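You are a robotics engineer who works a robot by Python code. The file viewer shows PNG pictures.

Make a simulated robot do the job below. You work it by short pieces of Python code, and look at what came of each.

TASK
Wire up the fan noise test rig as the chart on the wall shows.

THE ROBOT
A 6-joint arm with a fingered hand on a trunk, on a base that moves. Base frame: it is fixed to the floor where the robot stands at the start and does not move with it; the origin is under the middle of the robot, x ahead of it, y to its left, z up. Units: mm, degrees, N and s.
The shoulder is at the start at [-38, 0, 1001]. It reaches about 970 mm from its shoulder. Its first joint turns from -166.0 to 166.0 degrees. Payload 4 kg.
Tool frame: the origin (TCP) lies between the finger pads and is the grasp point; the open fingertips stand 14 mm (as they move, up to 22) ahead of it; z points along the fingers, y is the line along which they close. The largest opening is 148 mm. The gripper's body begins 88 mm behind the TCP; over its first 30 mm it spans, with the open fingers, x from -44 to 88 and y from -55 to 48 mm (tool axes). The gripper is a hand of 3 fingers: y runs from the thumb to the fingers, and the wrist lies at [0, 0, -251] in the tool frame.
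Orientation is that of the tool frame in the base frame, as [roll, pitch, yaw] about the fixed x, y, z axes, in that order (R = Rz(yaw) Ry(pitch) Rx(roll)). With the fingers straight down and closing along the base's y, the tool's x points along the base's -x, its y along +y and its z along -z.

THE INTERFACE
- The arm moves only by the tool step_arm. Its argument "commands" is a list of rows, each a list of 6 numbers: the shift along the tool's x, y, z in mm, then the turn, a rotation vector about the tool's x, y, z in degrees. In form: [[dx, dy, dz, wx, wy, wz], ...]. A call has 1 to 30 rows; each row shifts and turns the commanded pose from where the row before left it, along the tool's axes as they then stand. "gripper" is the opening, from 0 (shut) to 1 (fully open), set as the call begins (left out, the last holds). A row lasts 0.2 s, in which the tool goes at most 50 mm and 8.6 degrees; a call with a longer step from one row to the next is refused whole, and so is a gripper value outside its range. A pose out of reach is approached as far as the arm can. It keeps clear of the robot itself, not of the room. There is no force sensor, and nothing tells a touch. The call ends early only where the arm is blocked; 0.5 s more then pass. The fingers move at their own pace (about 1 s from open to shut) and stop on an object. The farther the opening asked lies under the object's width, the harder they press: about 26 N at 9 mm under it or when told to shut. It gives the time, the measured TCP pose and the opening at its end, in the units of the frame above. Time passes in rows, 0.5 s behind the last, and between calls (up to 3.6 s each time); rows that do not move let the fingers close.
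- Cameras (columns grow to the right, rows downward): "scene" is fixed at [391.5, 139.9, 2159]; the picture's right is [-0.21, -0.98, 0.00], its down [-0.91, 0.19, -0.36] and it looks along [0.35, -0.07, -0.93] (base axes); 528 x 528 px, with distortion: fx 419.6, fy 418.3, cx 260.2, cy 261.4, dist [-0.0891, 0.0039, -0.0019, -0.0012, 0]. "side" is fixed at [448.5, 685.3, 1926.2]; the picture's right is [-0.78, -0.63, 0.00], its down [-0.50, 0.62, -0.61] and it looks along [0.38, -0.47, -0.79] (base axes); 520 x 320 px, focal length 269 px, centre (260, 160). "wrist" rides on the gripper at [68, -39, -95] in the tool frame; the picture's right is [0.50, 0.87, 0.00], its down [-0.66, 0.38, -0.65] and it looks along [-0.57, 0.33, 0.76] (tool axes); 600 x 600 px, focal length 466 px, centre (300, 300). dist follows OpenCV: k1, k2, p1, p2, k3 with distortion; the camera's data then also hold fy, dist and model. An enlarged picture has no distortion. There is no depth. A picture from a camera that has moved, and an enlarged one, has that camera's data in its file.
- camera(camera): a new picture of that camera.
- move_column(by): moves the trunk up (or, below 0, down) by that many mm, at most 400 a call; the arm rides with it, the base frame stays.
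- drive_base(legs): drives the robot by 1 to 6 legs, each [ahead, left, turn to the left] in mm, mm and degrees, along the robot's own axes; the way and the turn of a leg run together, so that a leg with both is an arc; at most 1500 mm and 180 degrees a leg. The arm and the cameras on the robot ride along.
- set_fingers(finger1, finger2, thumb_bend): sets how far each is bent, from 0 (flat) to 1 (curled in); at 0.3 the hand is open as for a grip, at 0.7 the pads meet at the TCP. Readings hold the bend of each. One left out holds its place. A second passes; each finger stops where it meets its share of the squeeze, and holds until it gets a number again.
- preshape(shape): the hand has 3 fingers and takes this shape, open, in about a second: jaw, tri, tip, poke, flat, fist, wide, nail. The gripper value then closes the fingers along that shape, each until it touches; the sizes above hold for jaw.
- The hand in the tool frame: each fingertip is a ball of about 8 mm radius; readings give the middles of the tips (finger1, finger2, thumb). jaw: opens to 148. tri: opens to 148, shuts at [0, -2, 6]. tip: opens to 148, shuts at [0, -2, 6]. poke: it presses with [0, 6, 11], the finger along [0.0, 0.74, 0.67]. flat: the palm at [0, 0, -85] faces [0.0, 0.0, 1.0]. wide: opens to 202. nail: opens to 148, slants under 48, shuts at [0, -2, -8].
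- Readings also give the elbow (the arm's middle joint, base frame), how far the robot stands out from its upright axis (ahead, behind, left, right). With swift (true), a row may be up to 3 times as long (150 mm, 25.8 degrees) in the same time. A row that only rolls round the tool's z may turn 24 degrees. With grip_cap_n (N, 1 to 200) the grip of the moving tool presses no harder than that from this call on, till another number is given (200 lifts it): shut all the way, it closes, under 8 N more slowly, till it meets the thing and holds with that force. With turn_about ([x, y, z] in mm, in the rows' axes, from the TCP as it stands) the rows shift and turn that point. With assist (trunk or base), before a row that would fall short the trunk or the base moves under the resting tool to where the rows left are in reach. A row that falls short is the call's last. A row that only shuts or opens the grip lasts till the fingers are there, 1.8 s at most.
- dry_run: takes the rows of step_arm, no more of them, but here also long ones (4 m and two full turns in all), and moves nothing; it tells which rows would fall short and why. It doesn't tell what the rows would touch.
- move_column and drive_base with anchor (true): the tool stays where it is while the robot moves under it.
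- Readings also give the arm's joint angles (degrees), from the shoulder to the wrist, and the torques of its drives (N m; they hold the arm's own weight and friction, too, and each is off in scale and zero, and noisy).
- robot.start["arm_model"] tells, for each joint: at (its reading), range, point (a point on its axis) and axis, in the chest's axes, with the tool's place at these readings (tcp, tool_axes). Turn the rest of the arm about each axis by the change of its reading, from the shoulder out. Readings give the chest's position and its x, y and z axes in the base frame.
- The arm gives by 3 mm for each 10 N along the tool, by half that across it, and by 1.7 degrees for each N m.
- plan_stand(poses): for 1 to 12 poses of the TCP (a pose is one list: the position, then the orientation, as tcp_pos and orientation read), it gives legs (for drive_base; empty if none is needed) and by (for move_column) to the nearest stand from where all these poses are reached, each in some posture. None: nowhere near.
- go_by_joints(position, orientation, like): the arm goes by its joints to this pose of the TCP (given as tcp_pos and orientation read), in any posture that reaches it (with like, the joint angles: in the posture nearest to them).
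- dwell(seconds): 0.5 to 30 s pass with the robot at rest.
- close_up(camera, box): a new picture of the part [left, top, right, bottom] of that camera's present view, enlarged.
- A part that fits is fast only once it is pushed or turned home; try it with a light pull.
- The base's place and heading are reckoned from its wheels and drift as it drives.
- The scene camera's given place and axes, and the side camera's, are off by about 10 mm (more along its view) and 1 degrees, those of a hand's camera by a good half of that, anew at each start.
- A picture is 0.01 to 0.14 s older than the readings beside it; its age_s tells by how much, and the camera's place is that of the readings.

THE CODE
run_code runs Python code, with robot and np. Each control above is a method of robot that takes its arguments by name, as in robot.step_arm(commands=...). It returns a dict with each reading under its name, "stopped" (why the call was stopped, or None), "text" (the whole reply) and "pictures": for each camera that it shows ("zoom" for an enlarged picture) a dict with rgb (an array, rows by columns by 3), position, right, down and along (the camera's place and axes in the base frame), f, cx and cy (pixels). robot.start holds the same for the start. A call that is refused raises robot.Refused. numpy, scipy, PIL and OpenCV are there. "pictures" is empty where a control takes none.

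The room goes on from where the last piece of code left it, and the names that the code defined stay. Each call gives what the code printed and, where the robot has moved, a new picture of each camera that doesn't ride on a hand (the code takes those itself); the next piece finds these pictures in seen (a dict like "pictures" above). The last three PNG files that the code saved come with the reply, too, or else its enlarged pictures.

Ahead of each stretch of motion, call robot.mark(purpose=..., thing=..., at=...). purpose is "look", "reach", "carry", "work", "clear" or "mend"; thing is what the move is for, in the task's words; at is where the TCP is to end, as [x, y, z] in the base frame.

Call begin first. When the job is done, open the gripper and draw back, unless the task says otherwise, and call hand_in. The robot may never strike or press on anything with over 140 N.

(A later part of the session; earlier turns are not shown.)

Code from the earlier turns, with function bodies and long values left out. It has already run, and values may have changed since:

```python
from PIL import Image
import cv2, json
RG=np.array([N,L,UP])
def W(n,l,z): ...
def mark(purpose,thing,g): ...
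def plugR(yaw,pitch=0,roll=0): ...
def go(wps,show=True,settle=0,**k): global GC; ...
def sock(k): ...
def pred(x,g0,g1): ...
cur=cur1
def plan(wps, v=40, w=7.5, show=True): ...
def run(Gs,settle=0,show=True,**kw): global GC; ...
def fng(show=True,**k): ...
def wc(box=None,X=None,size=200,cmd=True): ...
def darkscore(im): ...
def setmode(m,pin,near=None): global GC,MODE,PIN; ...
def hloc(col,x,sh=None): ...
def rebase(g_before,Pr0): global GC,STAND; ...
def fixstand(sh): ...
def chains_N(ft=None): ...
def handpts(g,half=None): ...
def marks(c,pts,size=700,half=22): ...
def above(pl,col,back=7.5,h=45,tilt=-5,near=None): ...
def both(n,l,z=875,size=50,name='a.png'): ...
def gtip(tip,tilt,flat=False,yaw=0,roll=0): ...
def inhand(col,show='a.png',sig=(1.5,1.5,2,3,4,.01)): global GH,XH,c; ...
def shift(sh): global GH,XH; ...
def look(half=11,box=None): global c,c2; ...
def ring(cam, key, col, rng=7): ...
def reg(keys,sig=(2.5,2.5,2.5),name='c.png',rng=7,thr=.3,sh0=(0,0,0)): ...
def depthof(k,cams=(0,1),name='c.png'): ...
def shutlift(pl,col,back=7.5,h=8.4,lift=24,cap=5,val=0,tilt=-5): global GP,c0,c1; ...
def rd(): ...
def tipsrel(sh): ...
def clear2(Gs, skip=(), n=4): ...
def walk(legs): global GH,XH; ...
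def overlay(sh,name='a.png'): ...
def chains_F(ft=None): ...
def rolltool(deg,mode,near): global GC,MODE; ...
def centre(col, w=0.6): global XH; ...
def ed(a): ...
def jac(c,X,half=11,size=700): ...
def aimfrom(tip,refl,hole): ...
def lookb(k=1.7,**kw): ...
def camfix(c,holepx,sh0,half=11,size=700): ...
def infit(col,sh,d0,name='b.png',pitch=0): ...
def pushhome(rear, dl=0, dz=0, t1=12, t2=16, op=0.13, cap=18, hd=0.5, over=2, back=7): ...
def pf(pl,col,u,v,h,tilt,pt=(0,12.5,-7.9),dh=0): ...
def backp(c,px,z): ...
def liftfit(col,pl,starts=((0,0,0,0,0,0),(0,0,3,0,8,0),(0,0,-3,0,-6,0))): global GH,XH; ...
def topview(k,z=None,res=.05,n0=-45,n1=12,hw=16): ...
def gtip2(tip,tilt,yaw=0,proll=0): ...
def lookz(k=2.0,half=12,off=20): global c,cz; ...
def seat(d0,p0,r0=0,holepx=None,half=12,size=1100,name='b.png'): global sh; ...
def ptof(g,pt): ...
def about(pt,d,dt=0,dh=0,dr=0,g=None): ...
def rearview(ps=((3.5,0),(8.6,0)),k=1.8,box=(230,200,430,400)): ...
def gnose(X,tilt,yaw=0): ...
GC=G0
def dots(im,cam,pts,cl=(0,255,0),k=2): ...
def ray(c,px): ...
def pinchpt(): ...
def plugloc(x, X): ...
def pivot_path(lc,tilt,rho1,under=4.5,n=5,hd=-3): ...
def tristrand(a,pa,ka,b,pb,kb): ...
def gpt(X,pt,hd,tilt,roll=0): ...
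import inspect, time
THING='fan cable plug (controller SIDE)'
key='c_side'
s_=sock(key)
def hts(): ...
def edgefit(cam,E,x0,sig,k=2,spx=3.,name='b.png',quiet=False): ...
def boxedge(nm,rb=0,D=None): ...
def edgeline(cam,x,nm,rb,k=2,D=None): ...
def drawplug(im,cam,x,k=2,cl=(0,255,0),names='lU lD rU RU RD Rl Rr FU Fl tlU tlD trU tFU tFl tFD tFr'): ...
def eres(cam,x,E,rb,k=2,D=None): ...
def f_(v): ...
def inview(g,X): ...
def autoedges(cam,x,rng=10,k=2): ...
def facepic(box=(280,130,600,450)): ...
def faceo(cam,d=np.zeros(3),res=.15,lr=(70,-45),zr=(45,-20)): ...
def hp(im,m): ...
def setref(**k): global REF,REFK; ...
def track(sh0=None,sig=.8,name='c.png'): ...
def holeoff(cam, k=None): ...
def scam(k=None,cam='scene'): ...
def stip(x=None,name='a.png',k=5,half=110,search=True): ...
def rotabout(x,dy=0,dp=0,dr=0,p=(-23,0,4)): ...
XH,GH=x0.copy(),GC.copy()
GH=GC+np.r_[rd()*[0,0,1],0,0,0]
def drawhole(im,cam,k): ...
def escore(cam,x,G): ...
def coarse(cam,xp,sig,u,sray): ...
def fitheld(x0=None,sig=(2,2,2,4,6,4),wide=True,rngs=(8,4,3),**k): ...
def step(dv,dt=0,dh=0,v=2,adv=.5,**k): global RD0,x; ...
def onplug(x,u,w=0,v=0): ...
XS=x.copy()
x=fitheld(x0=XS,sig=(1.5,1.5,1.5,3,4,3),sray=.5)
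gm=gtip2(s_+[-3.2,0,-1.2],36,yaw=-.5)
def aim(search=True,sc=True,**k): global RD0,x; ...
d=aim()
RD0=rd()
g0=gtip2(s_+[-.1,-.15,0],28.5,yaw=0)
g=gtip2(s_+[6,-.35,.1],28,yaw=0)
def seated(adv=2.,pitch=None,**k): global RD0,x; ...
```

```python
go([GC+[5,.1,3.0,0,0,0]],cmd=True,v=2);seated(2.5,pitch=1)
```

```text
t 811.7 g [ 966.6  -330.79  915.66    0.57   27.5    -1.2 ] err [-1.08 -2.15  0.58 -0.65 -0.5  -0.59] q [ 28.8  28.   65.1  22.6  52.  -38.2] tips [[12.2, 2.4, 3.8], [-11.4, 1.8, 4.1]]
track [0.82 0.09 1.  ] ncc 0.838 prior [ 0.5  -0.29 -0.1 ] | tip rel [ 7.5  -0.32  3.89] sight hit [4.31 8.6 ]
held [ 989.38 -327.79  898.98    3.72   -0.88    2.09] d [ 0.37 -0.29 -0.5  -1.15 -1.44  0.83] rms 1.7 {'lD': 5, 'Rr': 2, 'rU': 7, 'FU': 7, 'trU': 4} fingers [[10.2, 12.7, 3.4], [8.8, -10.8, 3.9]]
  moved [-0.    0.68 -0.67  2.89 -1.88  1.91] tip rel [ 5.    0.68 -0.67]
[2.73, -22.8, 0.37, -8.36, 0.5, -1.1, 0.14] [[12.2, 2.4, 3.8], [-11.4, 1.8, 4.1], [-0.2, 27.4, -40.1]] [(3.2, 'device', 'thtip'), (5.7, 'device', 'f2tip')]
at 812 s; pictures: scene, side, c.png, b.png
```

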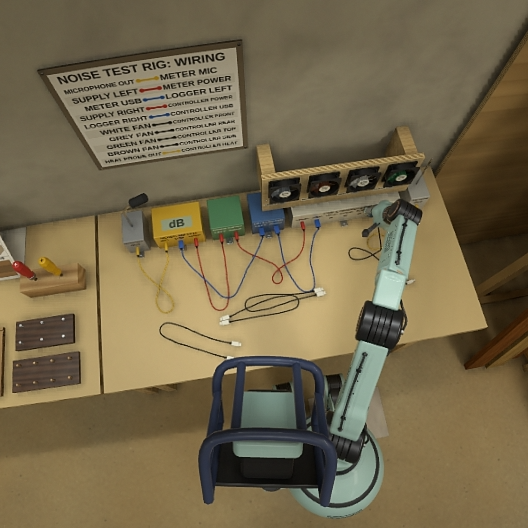

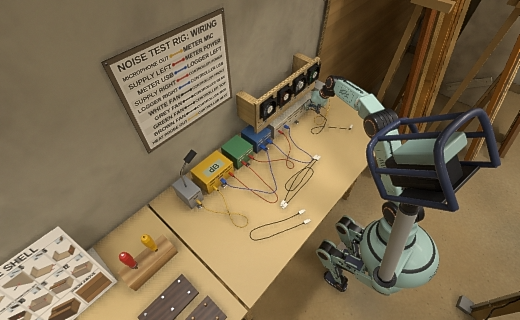

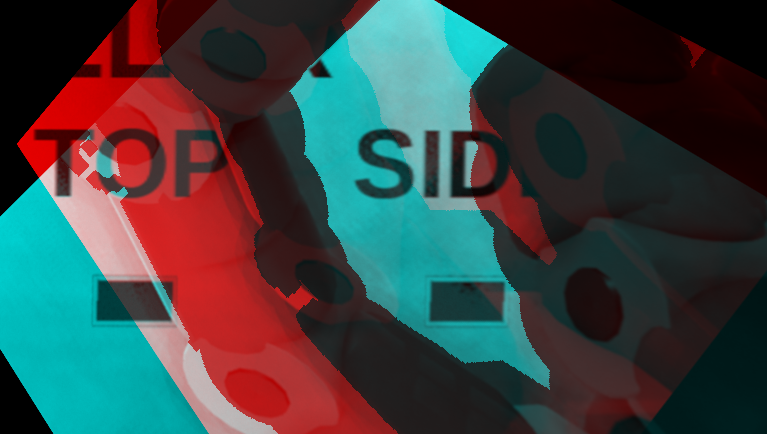

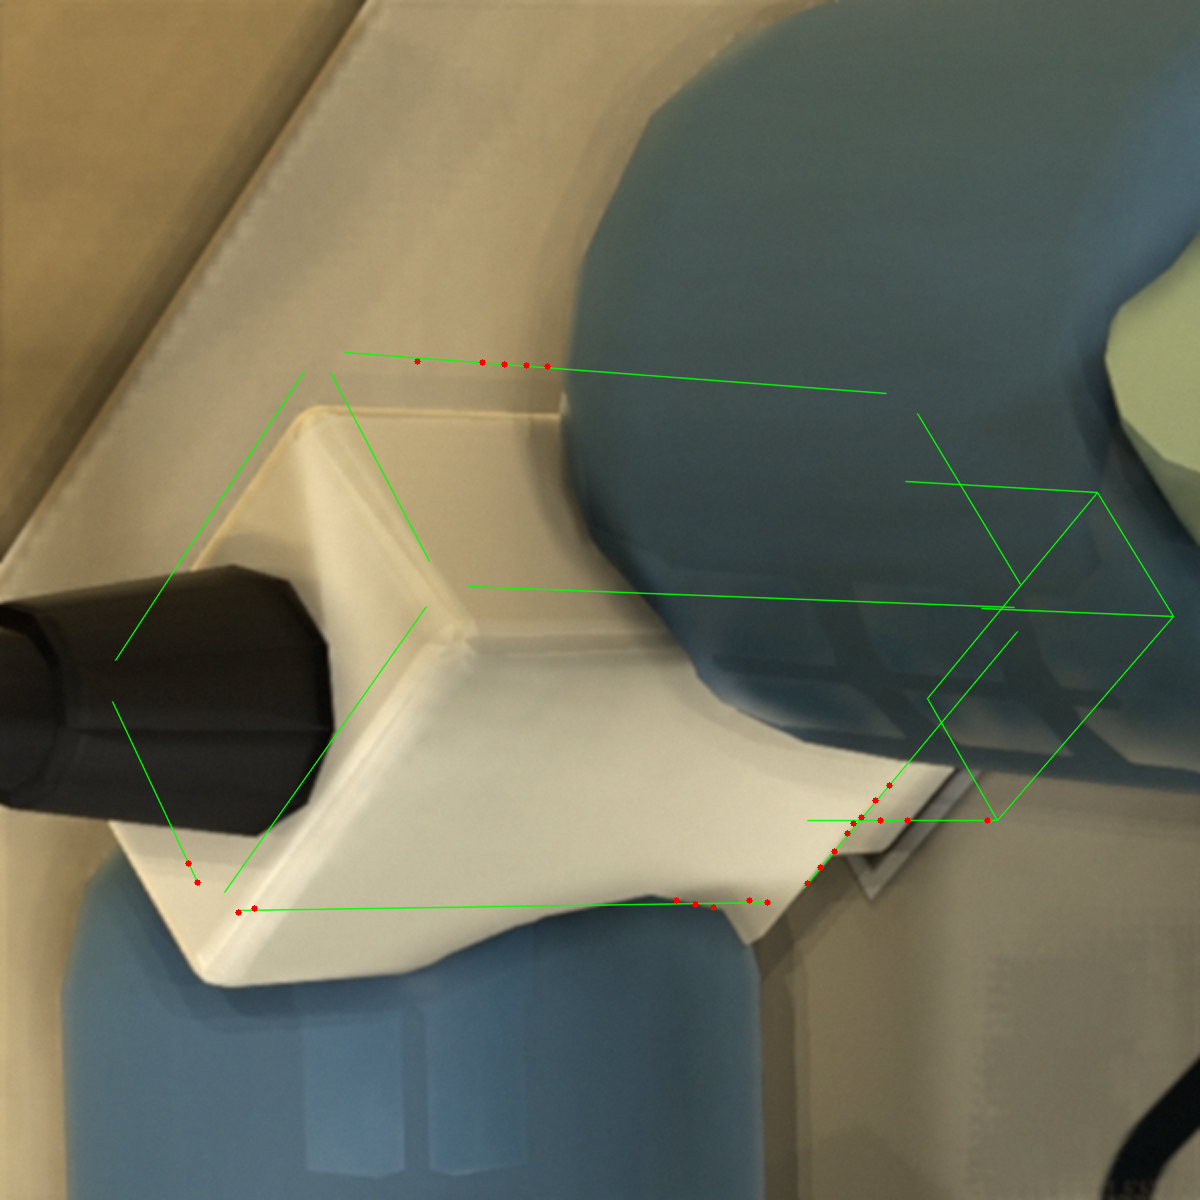

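```python
x=fitheld(x0=np.r_[s_+[5.2,0,0],0,-4,0],sig=(1,.7,.7,2,3,2),sray=.5,skip=('tFU',))
```

```text
held [ 988.84 -327.41  898.88    2.64   -3.52    2.27] d [-0.25  0.39  0.34  1.83  0.87  0.9 ] rms 1.8 {'lD': 7, 'RD': 7, 'rU': 8, 'FU': 7, 'trU': 3} fingers [[10.3, 11.9, 2.6], [9.4, -11.6, 3.2]]
  moved [-0.75  1.06 -0.77  2.64  0.48  2.27] tip rel [ 4.45  1.06 -0.77]
at 812 s; pictures: b.png
```

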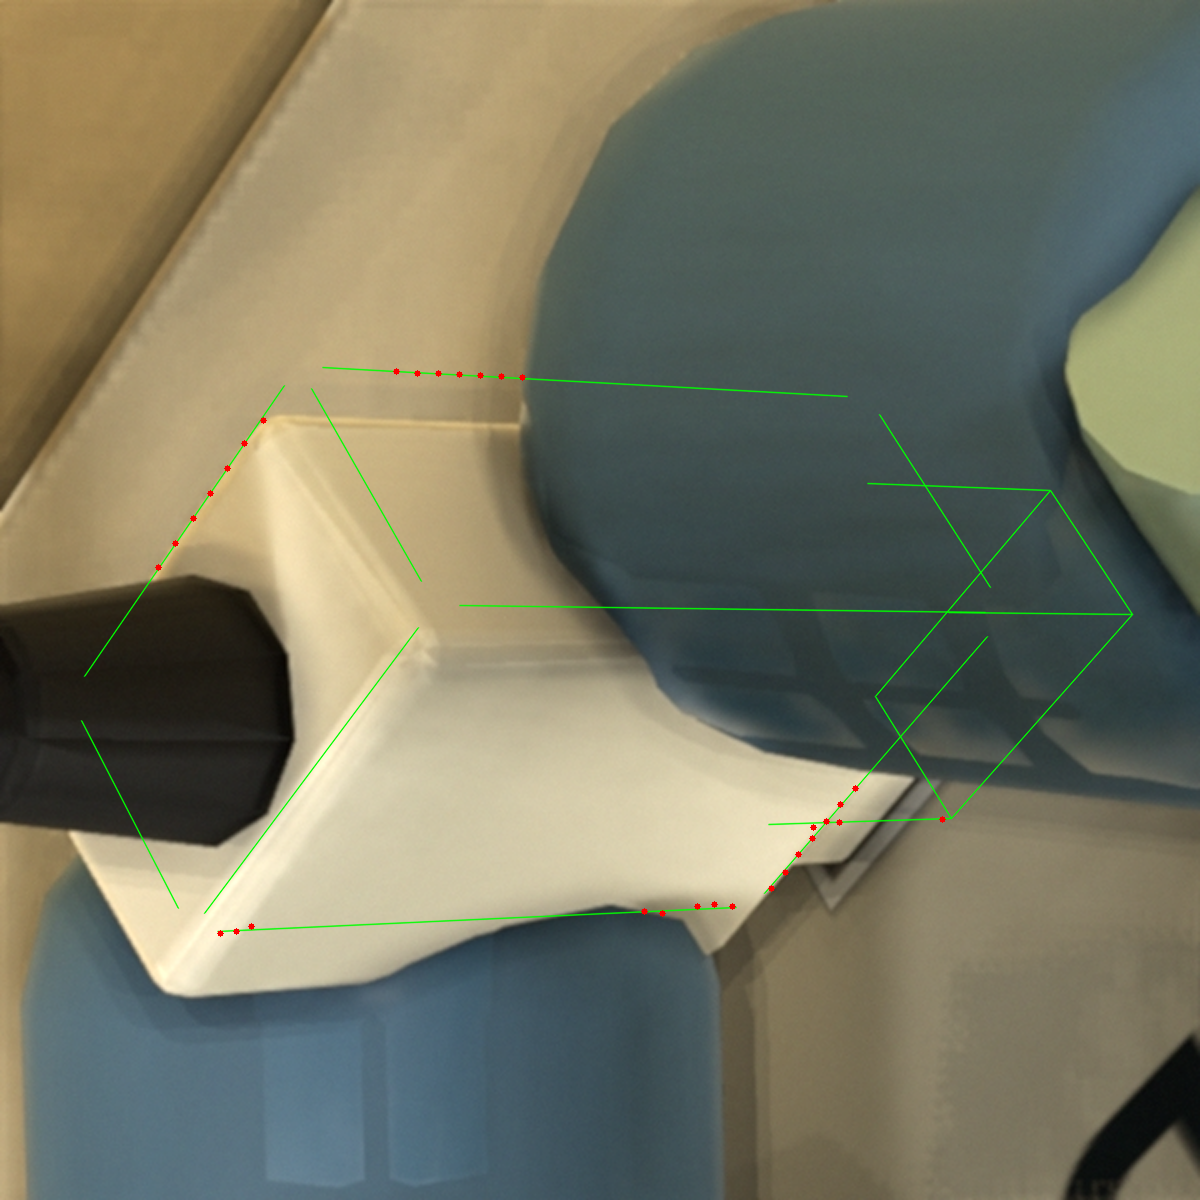

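```python
src=inspect.getsource(autoedges).replace("np.r_[.0,.03,.06,np.linspace(.82,.99,6)]","RUT");exec(src);SRC_auto=src
RUT=np.r_[0,.05,.1,.15,.2,.25]
x=fitheld(x0=np.r_[s_+[5.2,-.6,.4],0,-4,0],wide=False,rngs=(22,12,6,3),sig=(1,1,1,2,3,2),sray=.5,skip=('tFU',))
```

```text
held [ 989.32 -328.55  899.21    0.22   -6.82    0.34] d [-0.26  0.52 -0.84  0.22 -2.82  0.34] rms 1.2 {'lD': 8, 'RD': 3, 'Rr': 3, 'rU': 6, 'FU': 5, 'trU': 3} fingers [[9.3, 12.2, 1.4], [9.3, -11.4, 1.3]]
  moved [-0.26  0.52 -0.84  0.22 -2.82  0.34] tip rel [ 4.94 -0.08 -0.44]
at 812 s; pictures: b.png
```

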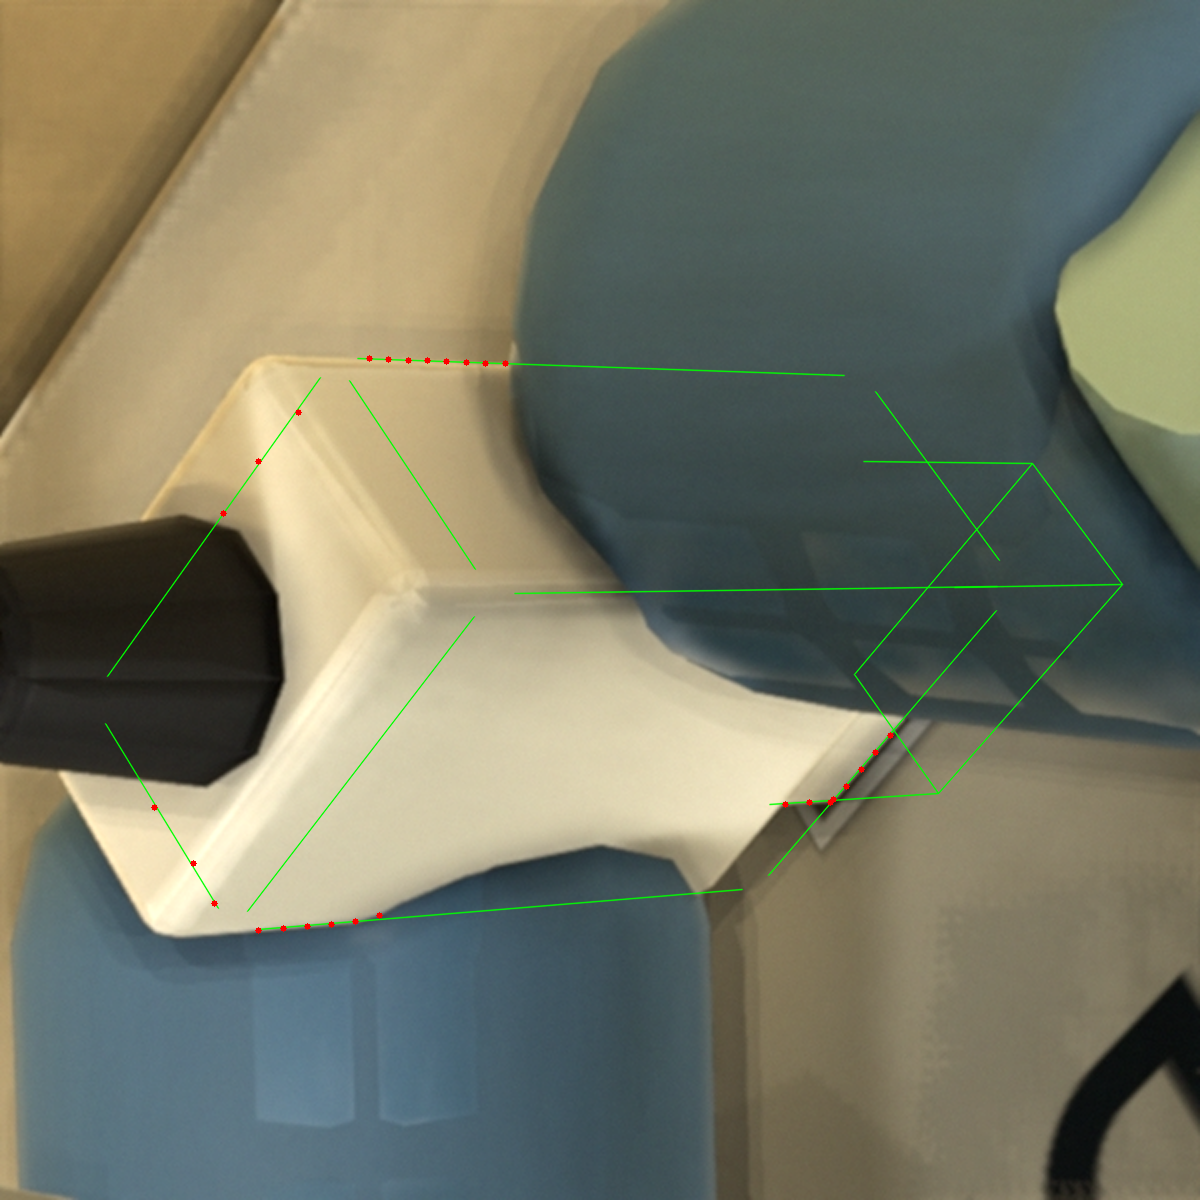

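```python
x=fitheld(x0=np.r_[s_+[2.2,-.3,0],0,-5,0],wide=False,rngs=(16,10,6,3),sig=(1,1,1,2,3,2),sray=.5,skip=('tFU',))
```

```text
held [ 986.58 -328.13  899.9     1.17   -6.07    0.32] d [-0.    0.64  0.24  1.17 -1.07  0.32] rms 0.8 {'lD': 11, 'RD': 5, 'Rr': 7, 'rU': 6, 'FU': 10, 'trU': 3} fingers [[12.3, 12.0, 1.3], [11.9, -11.6, 1.1]]
  moved [-0.    0.64  0.24  1.17 -1.07  0.32] tip rel [2.2  0.34 0.24]
at 812 s; pictures: b.png
```

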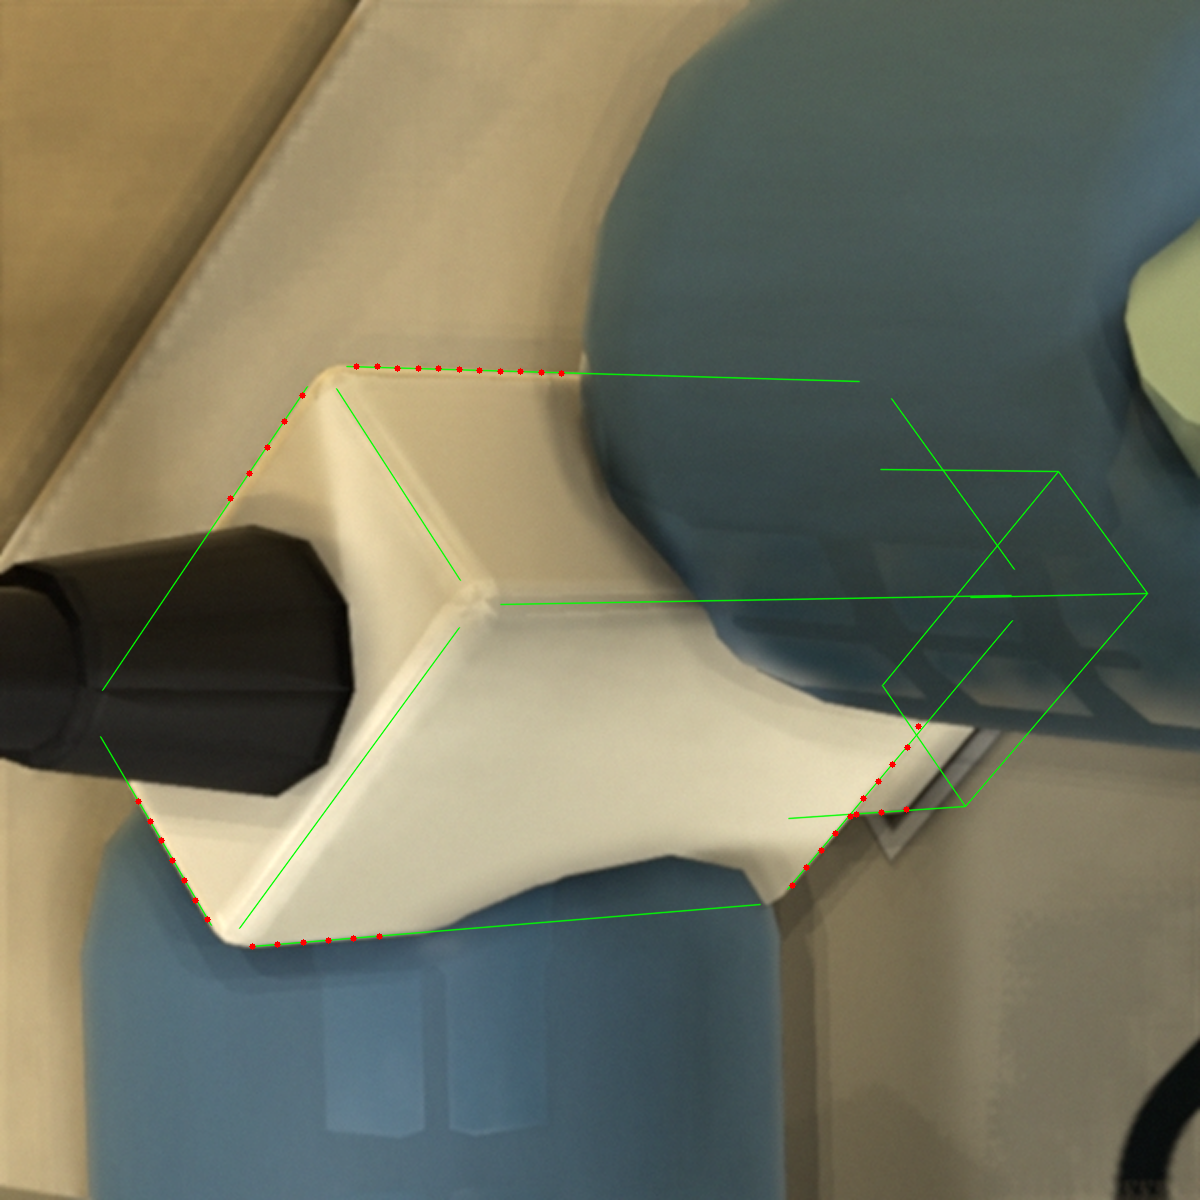

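```python
go([GC+[.3,0,-1.6,0,0,0]],cmd=True,v=2,show=False)
fng(a=.6,b=.6)
d=track(rd()-RD0);shift(d);RD0=rd();RUT=np.r_[.0,.03,.06,np.linspace(.82,.99,6)]
x=fitheld(x0=np.r_[s_+[2.5,0,0],0,2,0],sig=(1.5,1,1,2,5,2),sray=.5,skip=('tFU',))
```

```text
t 813.6 bend [0.6, 0.61, 1.0] [[24.3, 10.7, 4.6], [-24.7, 10.2, 3.6], [0.6, 29.0, -39.0]] w 37.8
track [-3.08 -0.93 -0.77] ncc 0.91 prior [-2.48 -0.54 -1.  ] | tip rel [-0.59 -0.59 -2.13] sight hit [-0.97 -2.54]
held [ 988.55 -326.57  901.41    1.97    4.57    2.77] d [0.02 0.3  0.49 0.9  1.51 3.08] rms 1.8 {'lD': 8, 'RD': 1, 'Rr': 6, 'FU': 14, 'trU': 2} fingers [[16.0, 22.1, 2.4], [14.5, -26.8, 6.1]]
  moved [1.67 1.9  1.75 1.97 2.57 2.77] tip rel [4.17 1.9  1.75]
at 814 s; pictures: scene, side, c.png, b.png
```

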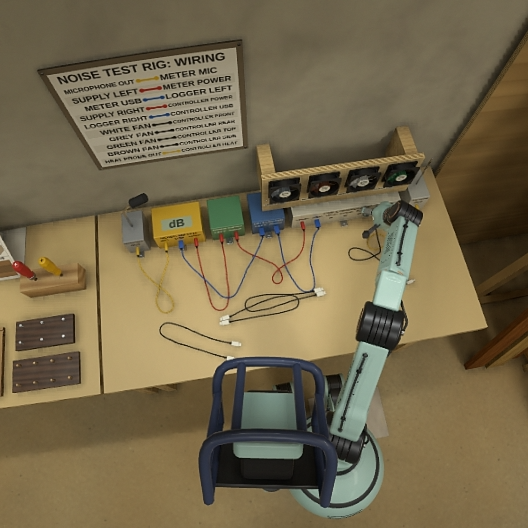

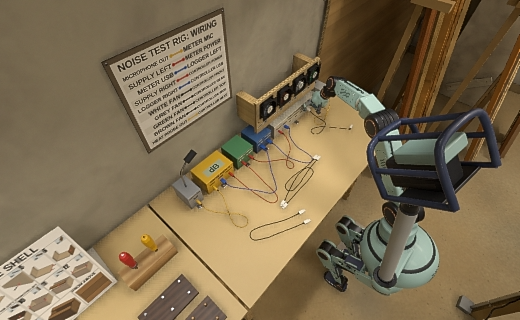

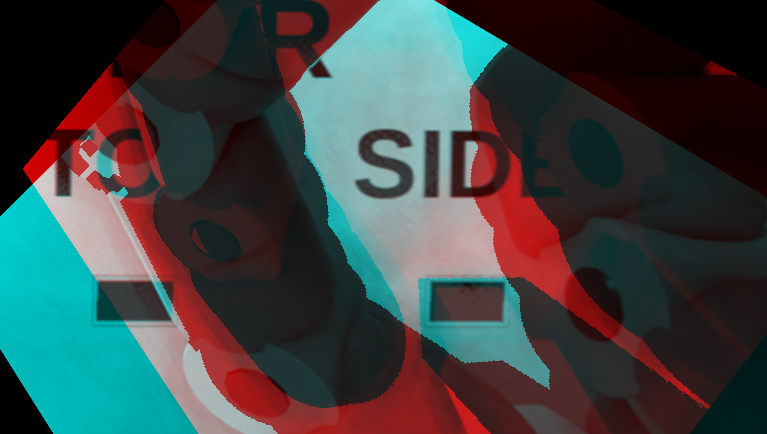

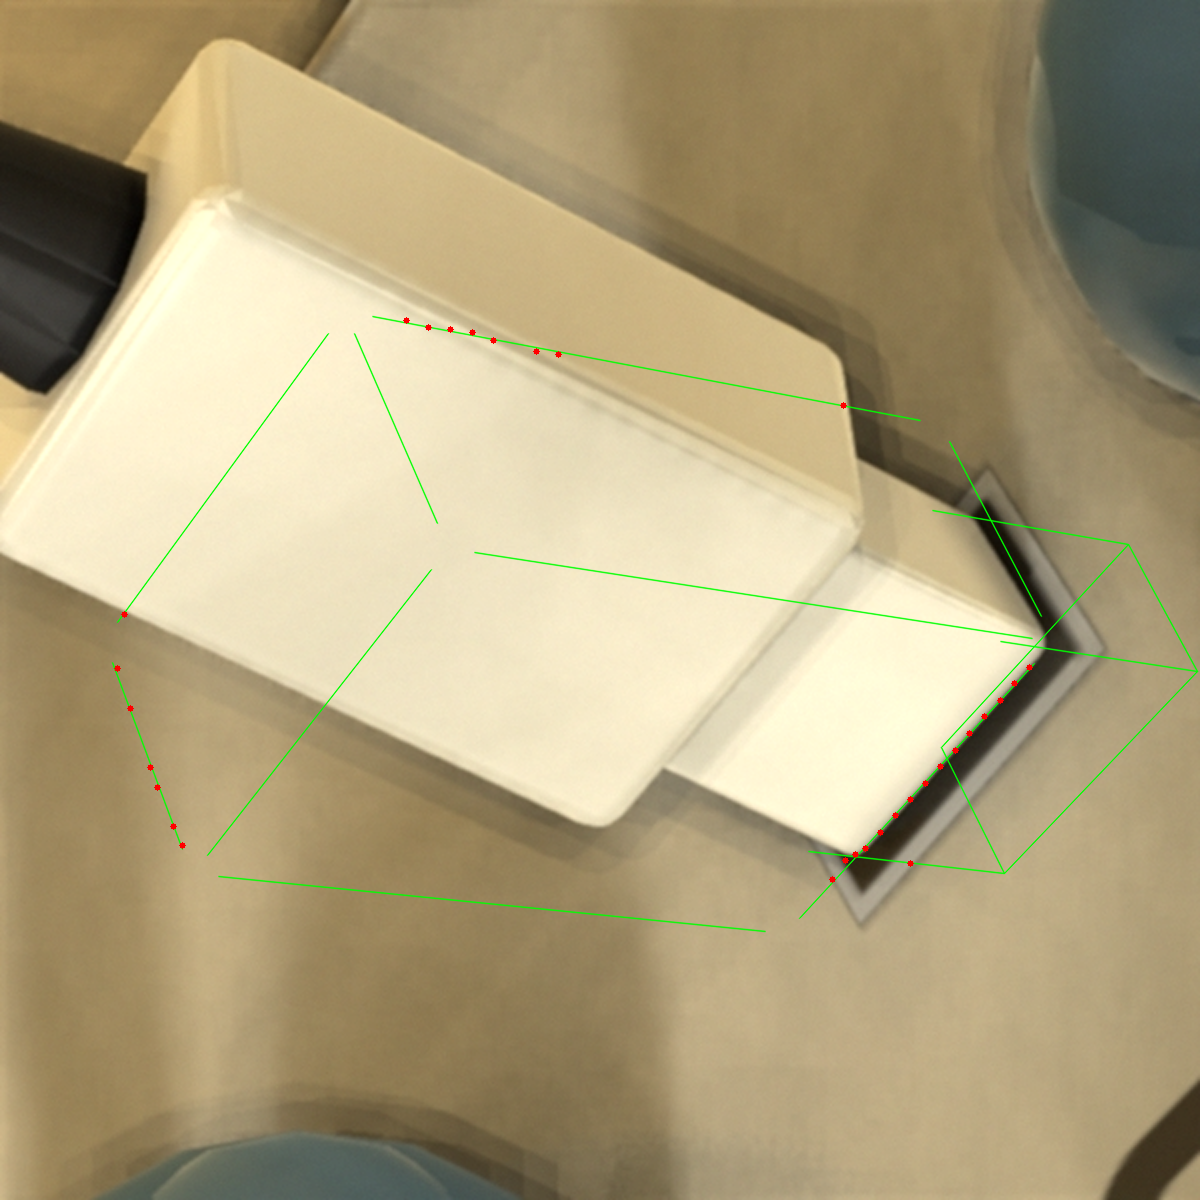

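```python
sh=reg([key],sh0=(0,0,0),sig=(1,1,1));shift(sh);RD0=rd()
x=fitheld(x0=np.r_[s_+[.3,0,0],-1,25,0],sig=(1.5,1,1,2,4,2),sray=1.5)
cz=wc(X=W(*(s_-[3,0,0])),size=100);k=3;im=cv2.resize(np.clip(cz['rgb']*1.3,0,255).astype(np.uint8),None,fx=k,fy=k,interpolation=cv2.INTER_CUBIC);raw=im.copy();drawplug(im,cz,x,k)
drawhole(im,cz,k);Image.fromarray(np.hstack([raw[400:1400,450:1400],im[400:1400,450:1400]])).save('c.png')
both(s_[0]-12,s_[1],s_[2],20,name='a.png')
```

```text
c_side [0.  0.4 0.4] 0.51
shift [-0.26 -0.21 -0.2 ] rot [-0.    0.01 -0.01] sd [0.79 0.6  0.62] chi 0.1
held [ 985.73 -328.74  899.29   -1.71   24.8     0.74] d [ 0.59 -0.46 -0.61 -0.14 -0.26 -0.28] rms 1.2 {'lD': 25, 'RD': 4, 'Rr': 10, 'rU': 9, 'FU': 16, 'trU': 7, 'tFU': 6} fingers [[19.8, 23.2, 9.0], [21.8, -25.8, 10.0]]
  moved [ 1.05 -0.26 -0.36 -0.71 -0.2   0.74] tip rel [ 1.35 -0.26 -0.36]
at 814 s; pictures: b.png, c.png, a.png
```

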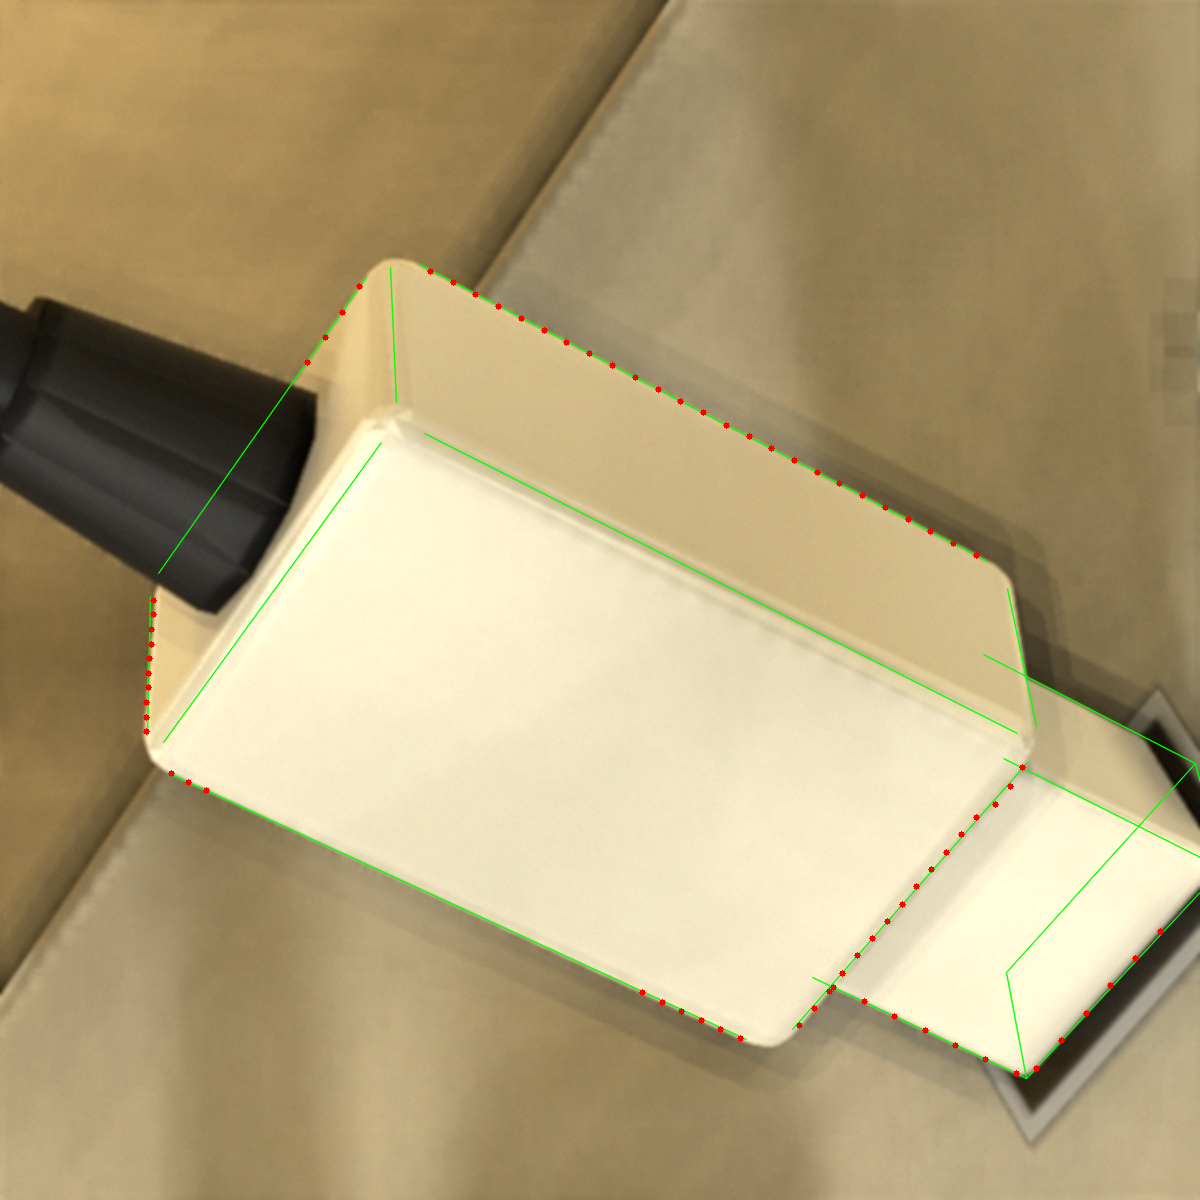

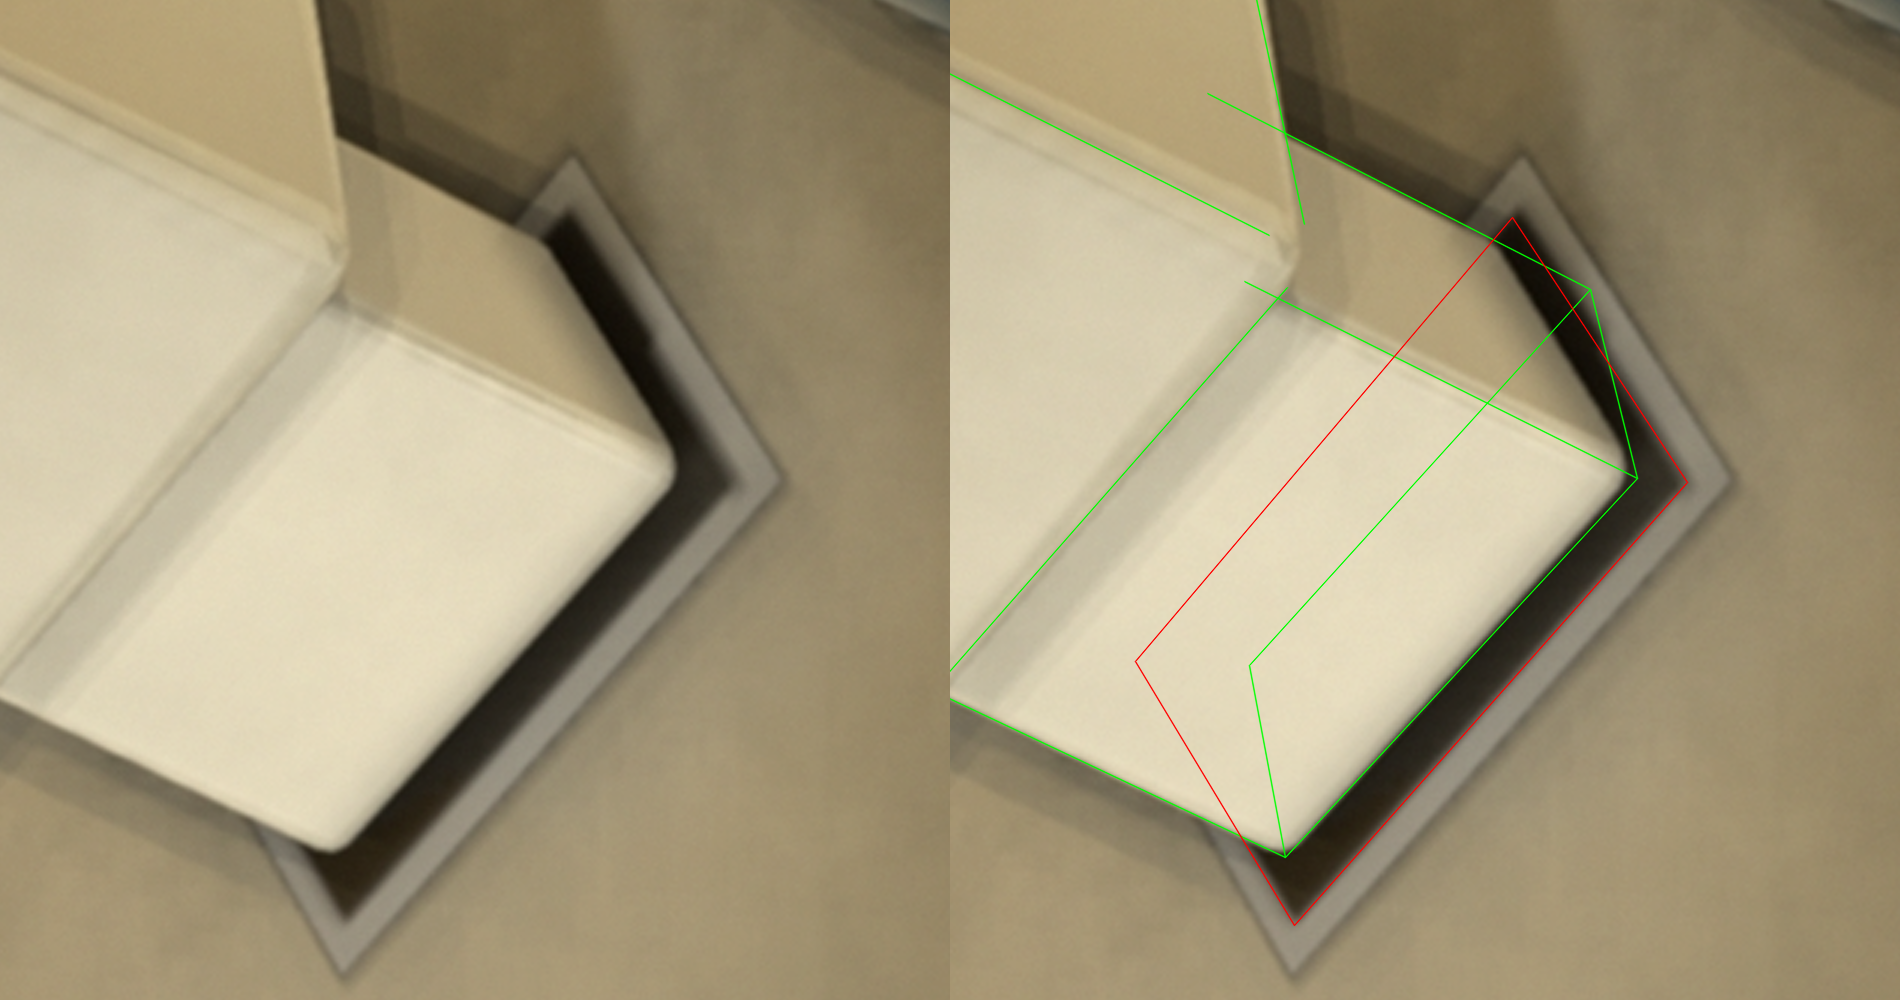

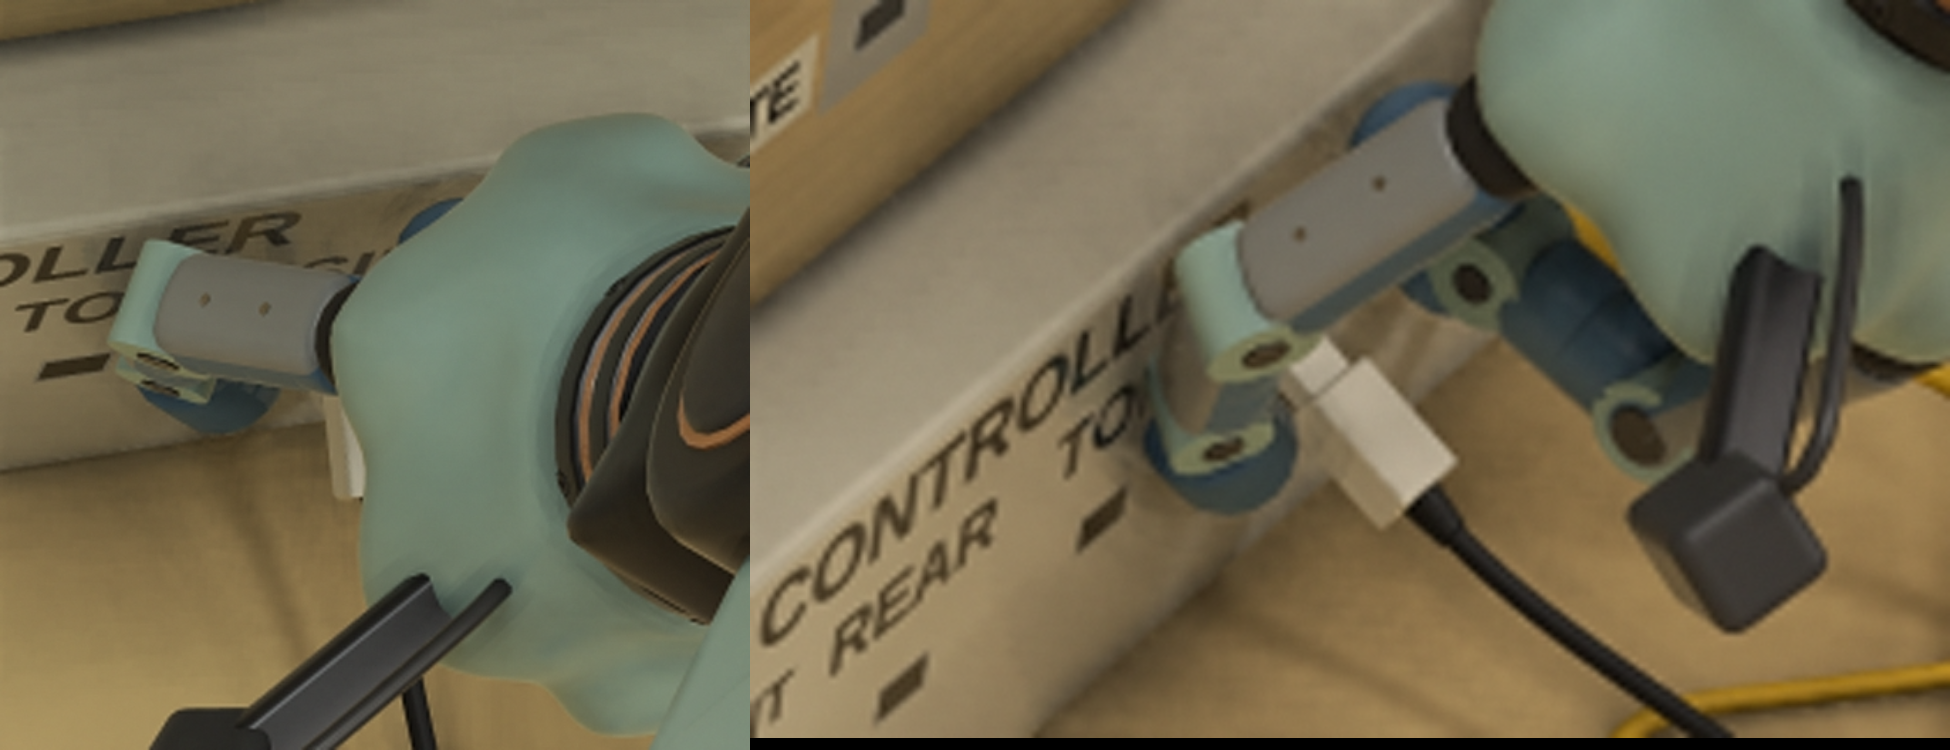

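```python
XS=x.copy();PO=np.array([0,11.4,6.3])
gG=gpt(onplug(XS,0,.8),PO,XS[3],50)
gm=gpt(onplug(XS,6,5),PO,XS[3],38)
Gs,ok=plan([gm,gG],v=7,w=6);print(clear2(Gs))
mark('reach',THING,gG);run(Gs)
fng(a=.62,b=.62)
d=track(rd()-RD0);shift(d);RD0=rd()
x=fitheld(x0=XS,sig=(1.5,1.5,1.5,2,2,2),sray=.5)
print('open point in plug',plugloc(x,ptof(GC,PO))+[30,0,0])
for nm,FT in (('ball',[[12.8,3,5],[-12.8,3,5],[0,27,-42]]),('nail',[[12.8,3,-9],[-12.8,3,-9],[0,27,-42]])):
    for t_ in (25,30,35,40,45): print(nm,t_,[clear2([gpt(sock('f_green')+[dp-32.3,0,dz],np.array(FT[0])*[0,1,1],0,t_)])[:2] for dp,dz in ((0,6),(8,6))])
FT=None
```

```text
7 rows 1 0 every row is in reach []
[(2.0, 'c_heat', 'f2dip'), (3.8, 'device', 'f1tip'), (4.2, 'device', 'f2tip'), (9.6, 'device', 'thtip')]
t 815.7 g [ 945.87 -329.87  894.2    -2.13   49.4    -0.6 ] err [ 1.15 -2.34  0.56 -0.42 -0.6  -0.6 ] q [ 31.9  19.7  94.6  76.9  26.9 -90.3] tips [[23.1, 12.4, 5.5], [-22.4, 13.2, 5.9]]
t 816.6 bend [0.62, 0.62, 1.0] [[20.2, 11.5, 5.6], [-20.5, 11.9, 6.0], [-1.0, 28.9, -38.2]] w 36.8
track [2.93 1.68 0.2 ] ncc 0.838 prior [ 2.07 -0.72  1.01] | tip rel [-12.57   2.59 -11.39] sight hit [ -4.79 -14.15]
held [ 983.85 -327.76  899.48   -1.17   25.99    0.73] d [-1.33  0.96  0.16 -0.28 -0.88  1.94] rms 1.1 {'lD': 25, 'RD': 5, 'Rr': 8, 'rU': 9, 'FU': 16, 'trU': 3, 'tFU': 6} fingers [[3.9, 21.3, -0.3], [4.1, -19.4, 0.1]]
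  moved [-1.89  0.98  0.19  0.54  1.19 -0.01] tip rel [-0.53  0.71 -0.18]
open point in plug [ 4.35  1.04 -0.69]
ball 25 [[(-5.4, 'fans', 'thtip'), (-2.9, 'fans', 'f1pip')], [(-10.9, 'fans', 'f1pip'), (-10.9, 'fans', 'f2pip')]]
ball 30 [[(-1.9, 'fans', 'thtip'), (1.3, 'fans', 'f1pip')], [(-8.3, 'fans', 'thtip'), (-6.7, 'fans', 'f1pip')]]
ball 35 [[(1.7, 'fans', 'thtip'), (4.7, 'fans', 'f1dippip')], [(-6.3, 'fans', 'thtip'), (-2.9, 'fans', 'f1dippip')]]
ball 40 [[(5.3, 'fans', 'thtip'), (8.0, 'fans', 'f1dippip')], [(-2.7, 'fans', 'thtip'), (0.4, 'fans', 'f1dippip')]]
ball 45 [[(8.8, 'fans', 'thtip'), (11.4, 'fans', 'f1dippip')], [(0.8, 'fans', 'thtip'), (3.7, 'fans', 'f1dippip')]]
nail 25 [[(-9.1, 'fans', 'f1pip'), (-9.1, 'fans', 'f2pip')], [(-9.4, 'fans', 'f1pipbase'), (-9.4, 'fans', 'f2pipbase')]]
nail 30 [[(-6.3, 'fans', 'f1pip'), (-6.3, 'fans', 'f2pip')], [(-9.7, 'fans', 'f1pip'), (-9.7, 'fans', 'f2pip')]]
nail 35 [[(-2.9, 'fans', 'f1pip'), (-2.9, 'fans', 'f2pip')], [(-9.8, 'fans', 'f1pip'), (-9.8, 'fans', 'f2pip')]]
nail 40 [[(0.7, 'fans', 'f1pip'), (0.7, 'fans', 'f2pip')], [(-7.3, 'fans', 'f1pip'), (-7.3, 'fans', 'f2pip')]]
nail 45 [[(4.2, 'fans', 'f1pip'), (4.2, 'fans', 'f2pip')], [(-3.7, 'fans', 'f1pip'), (-3.7, 'fans', 'f2pip')]]
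at 817 s; pictures: scene, side, c.png, b.png
```

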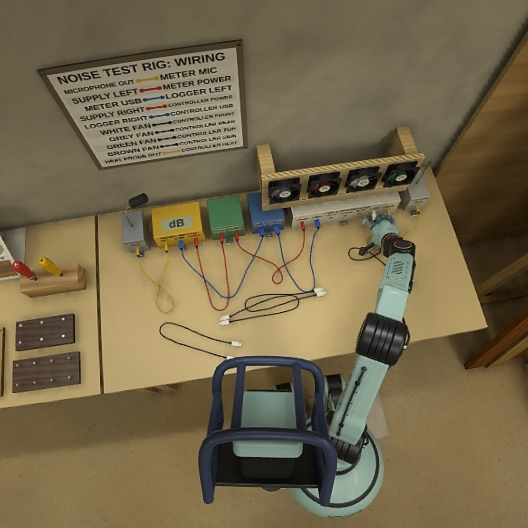

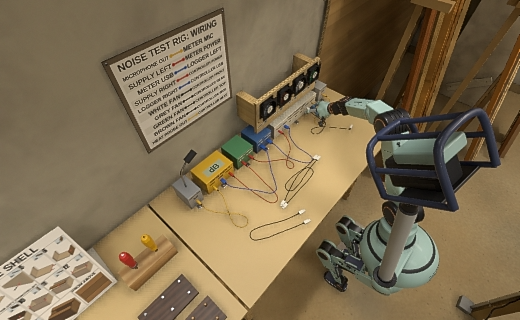

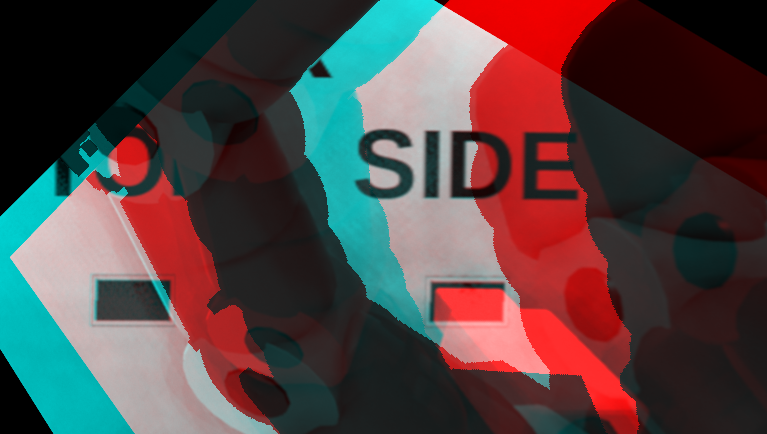

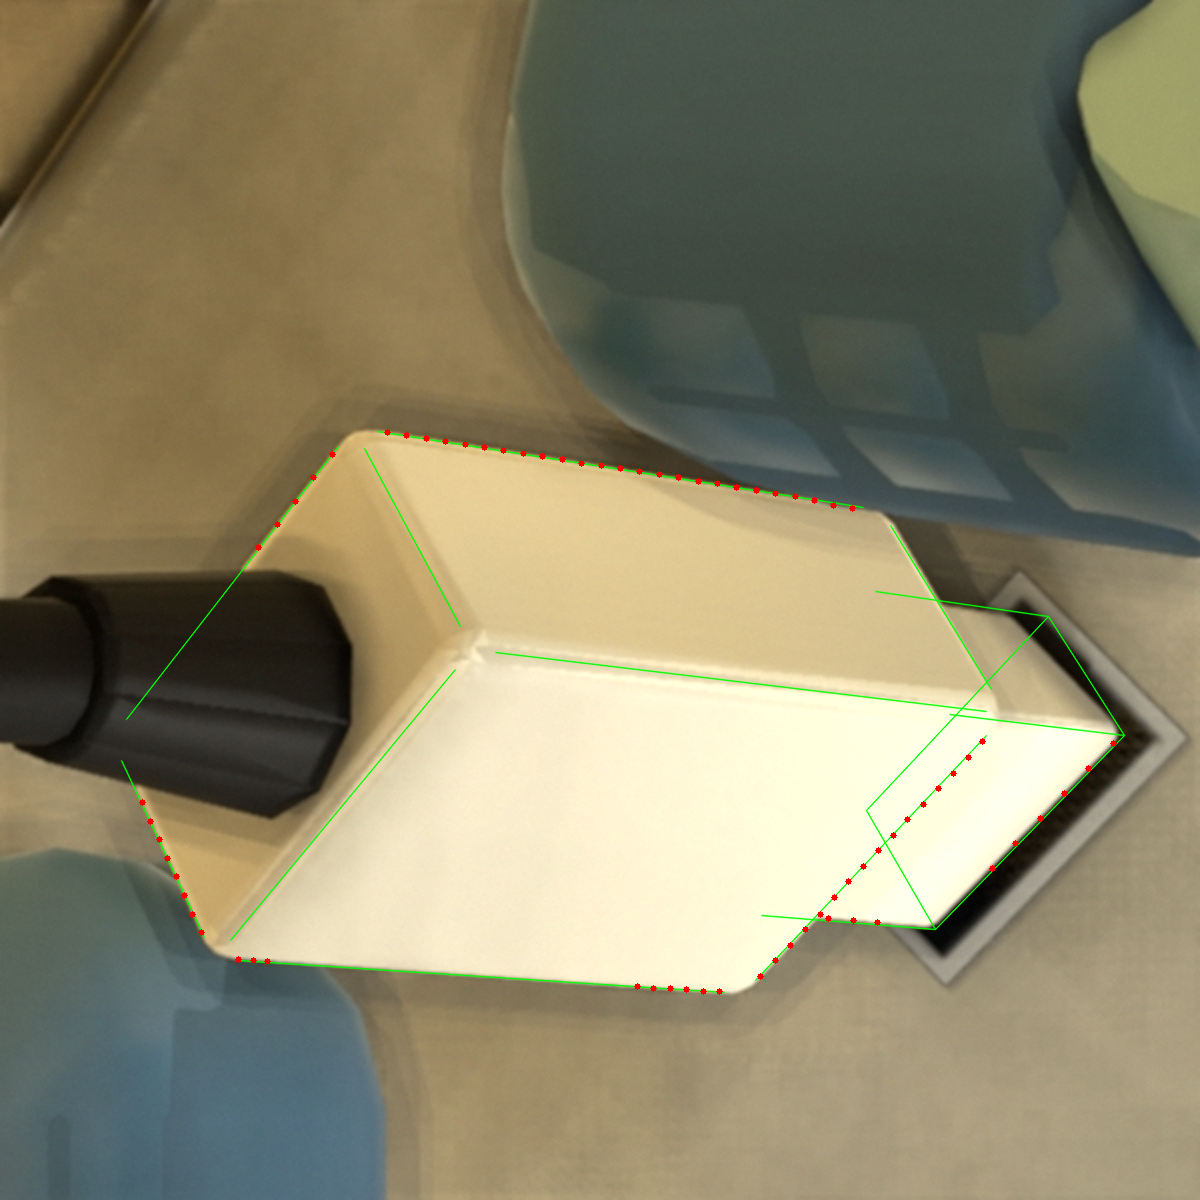

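```python
x=fitheld(x0=x,wide=False,sig=(4,4,4,2,2,2),sray=6,rngs=(6,4,3,3))
print('open point in plug',plugloc(x,ptof(GC,PO))+[30,0,0])
sh=reg([key,'c_top'],sh0=(0,0,0),sig=(2,2,2));print(x[:3]+sh-s_,rd())
```

```text
held [ 983.69 -327.67  899.49   -1.24   25.88    0.87] d [-0.16  0.09  0.01 -0.07 -0.11  0.14] rms 1.1 {'lD': 25, 'RD': 5, 'Rr': 8, 'rU': 9, 'FU': 16, 'trU': 3, 'tFU': 6} fingers [[4.0, 21.1, -0.5], [4.3, -19.6, 0.0]]
  moved [-0.16  0.09  0.01 -0.07 -0.11  0.14] tip rel [-0.69  0.8  -0.17]
open point in plug [ 4.49  0.92 -0.82]
c_side [ 0.   0.  -0.2] 0.5
c_top [0.  1.1 0.4] 0.92
shift [ 1.97 -1.28 -0.3 ] rot [-0.06  0.    0.01] sd [1.05 0.52 0.43] chi 3.7
[ 1.28 -0.47 -0.46] [-1.78 -2.03  0.17]
at 817 s; pictures: b.png, c.png
```

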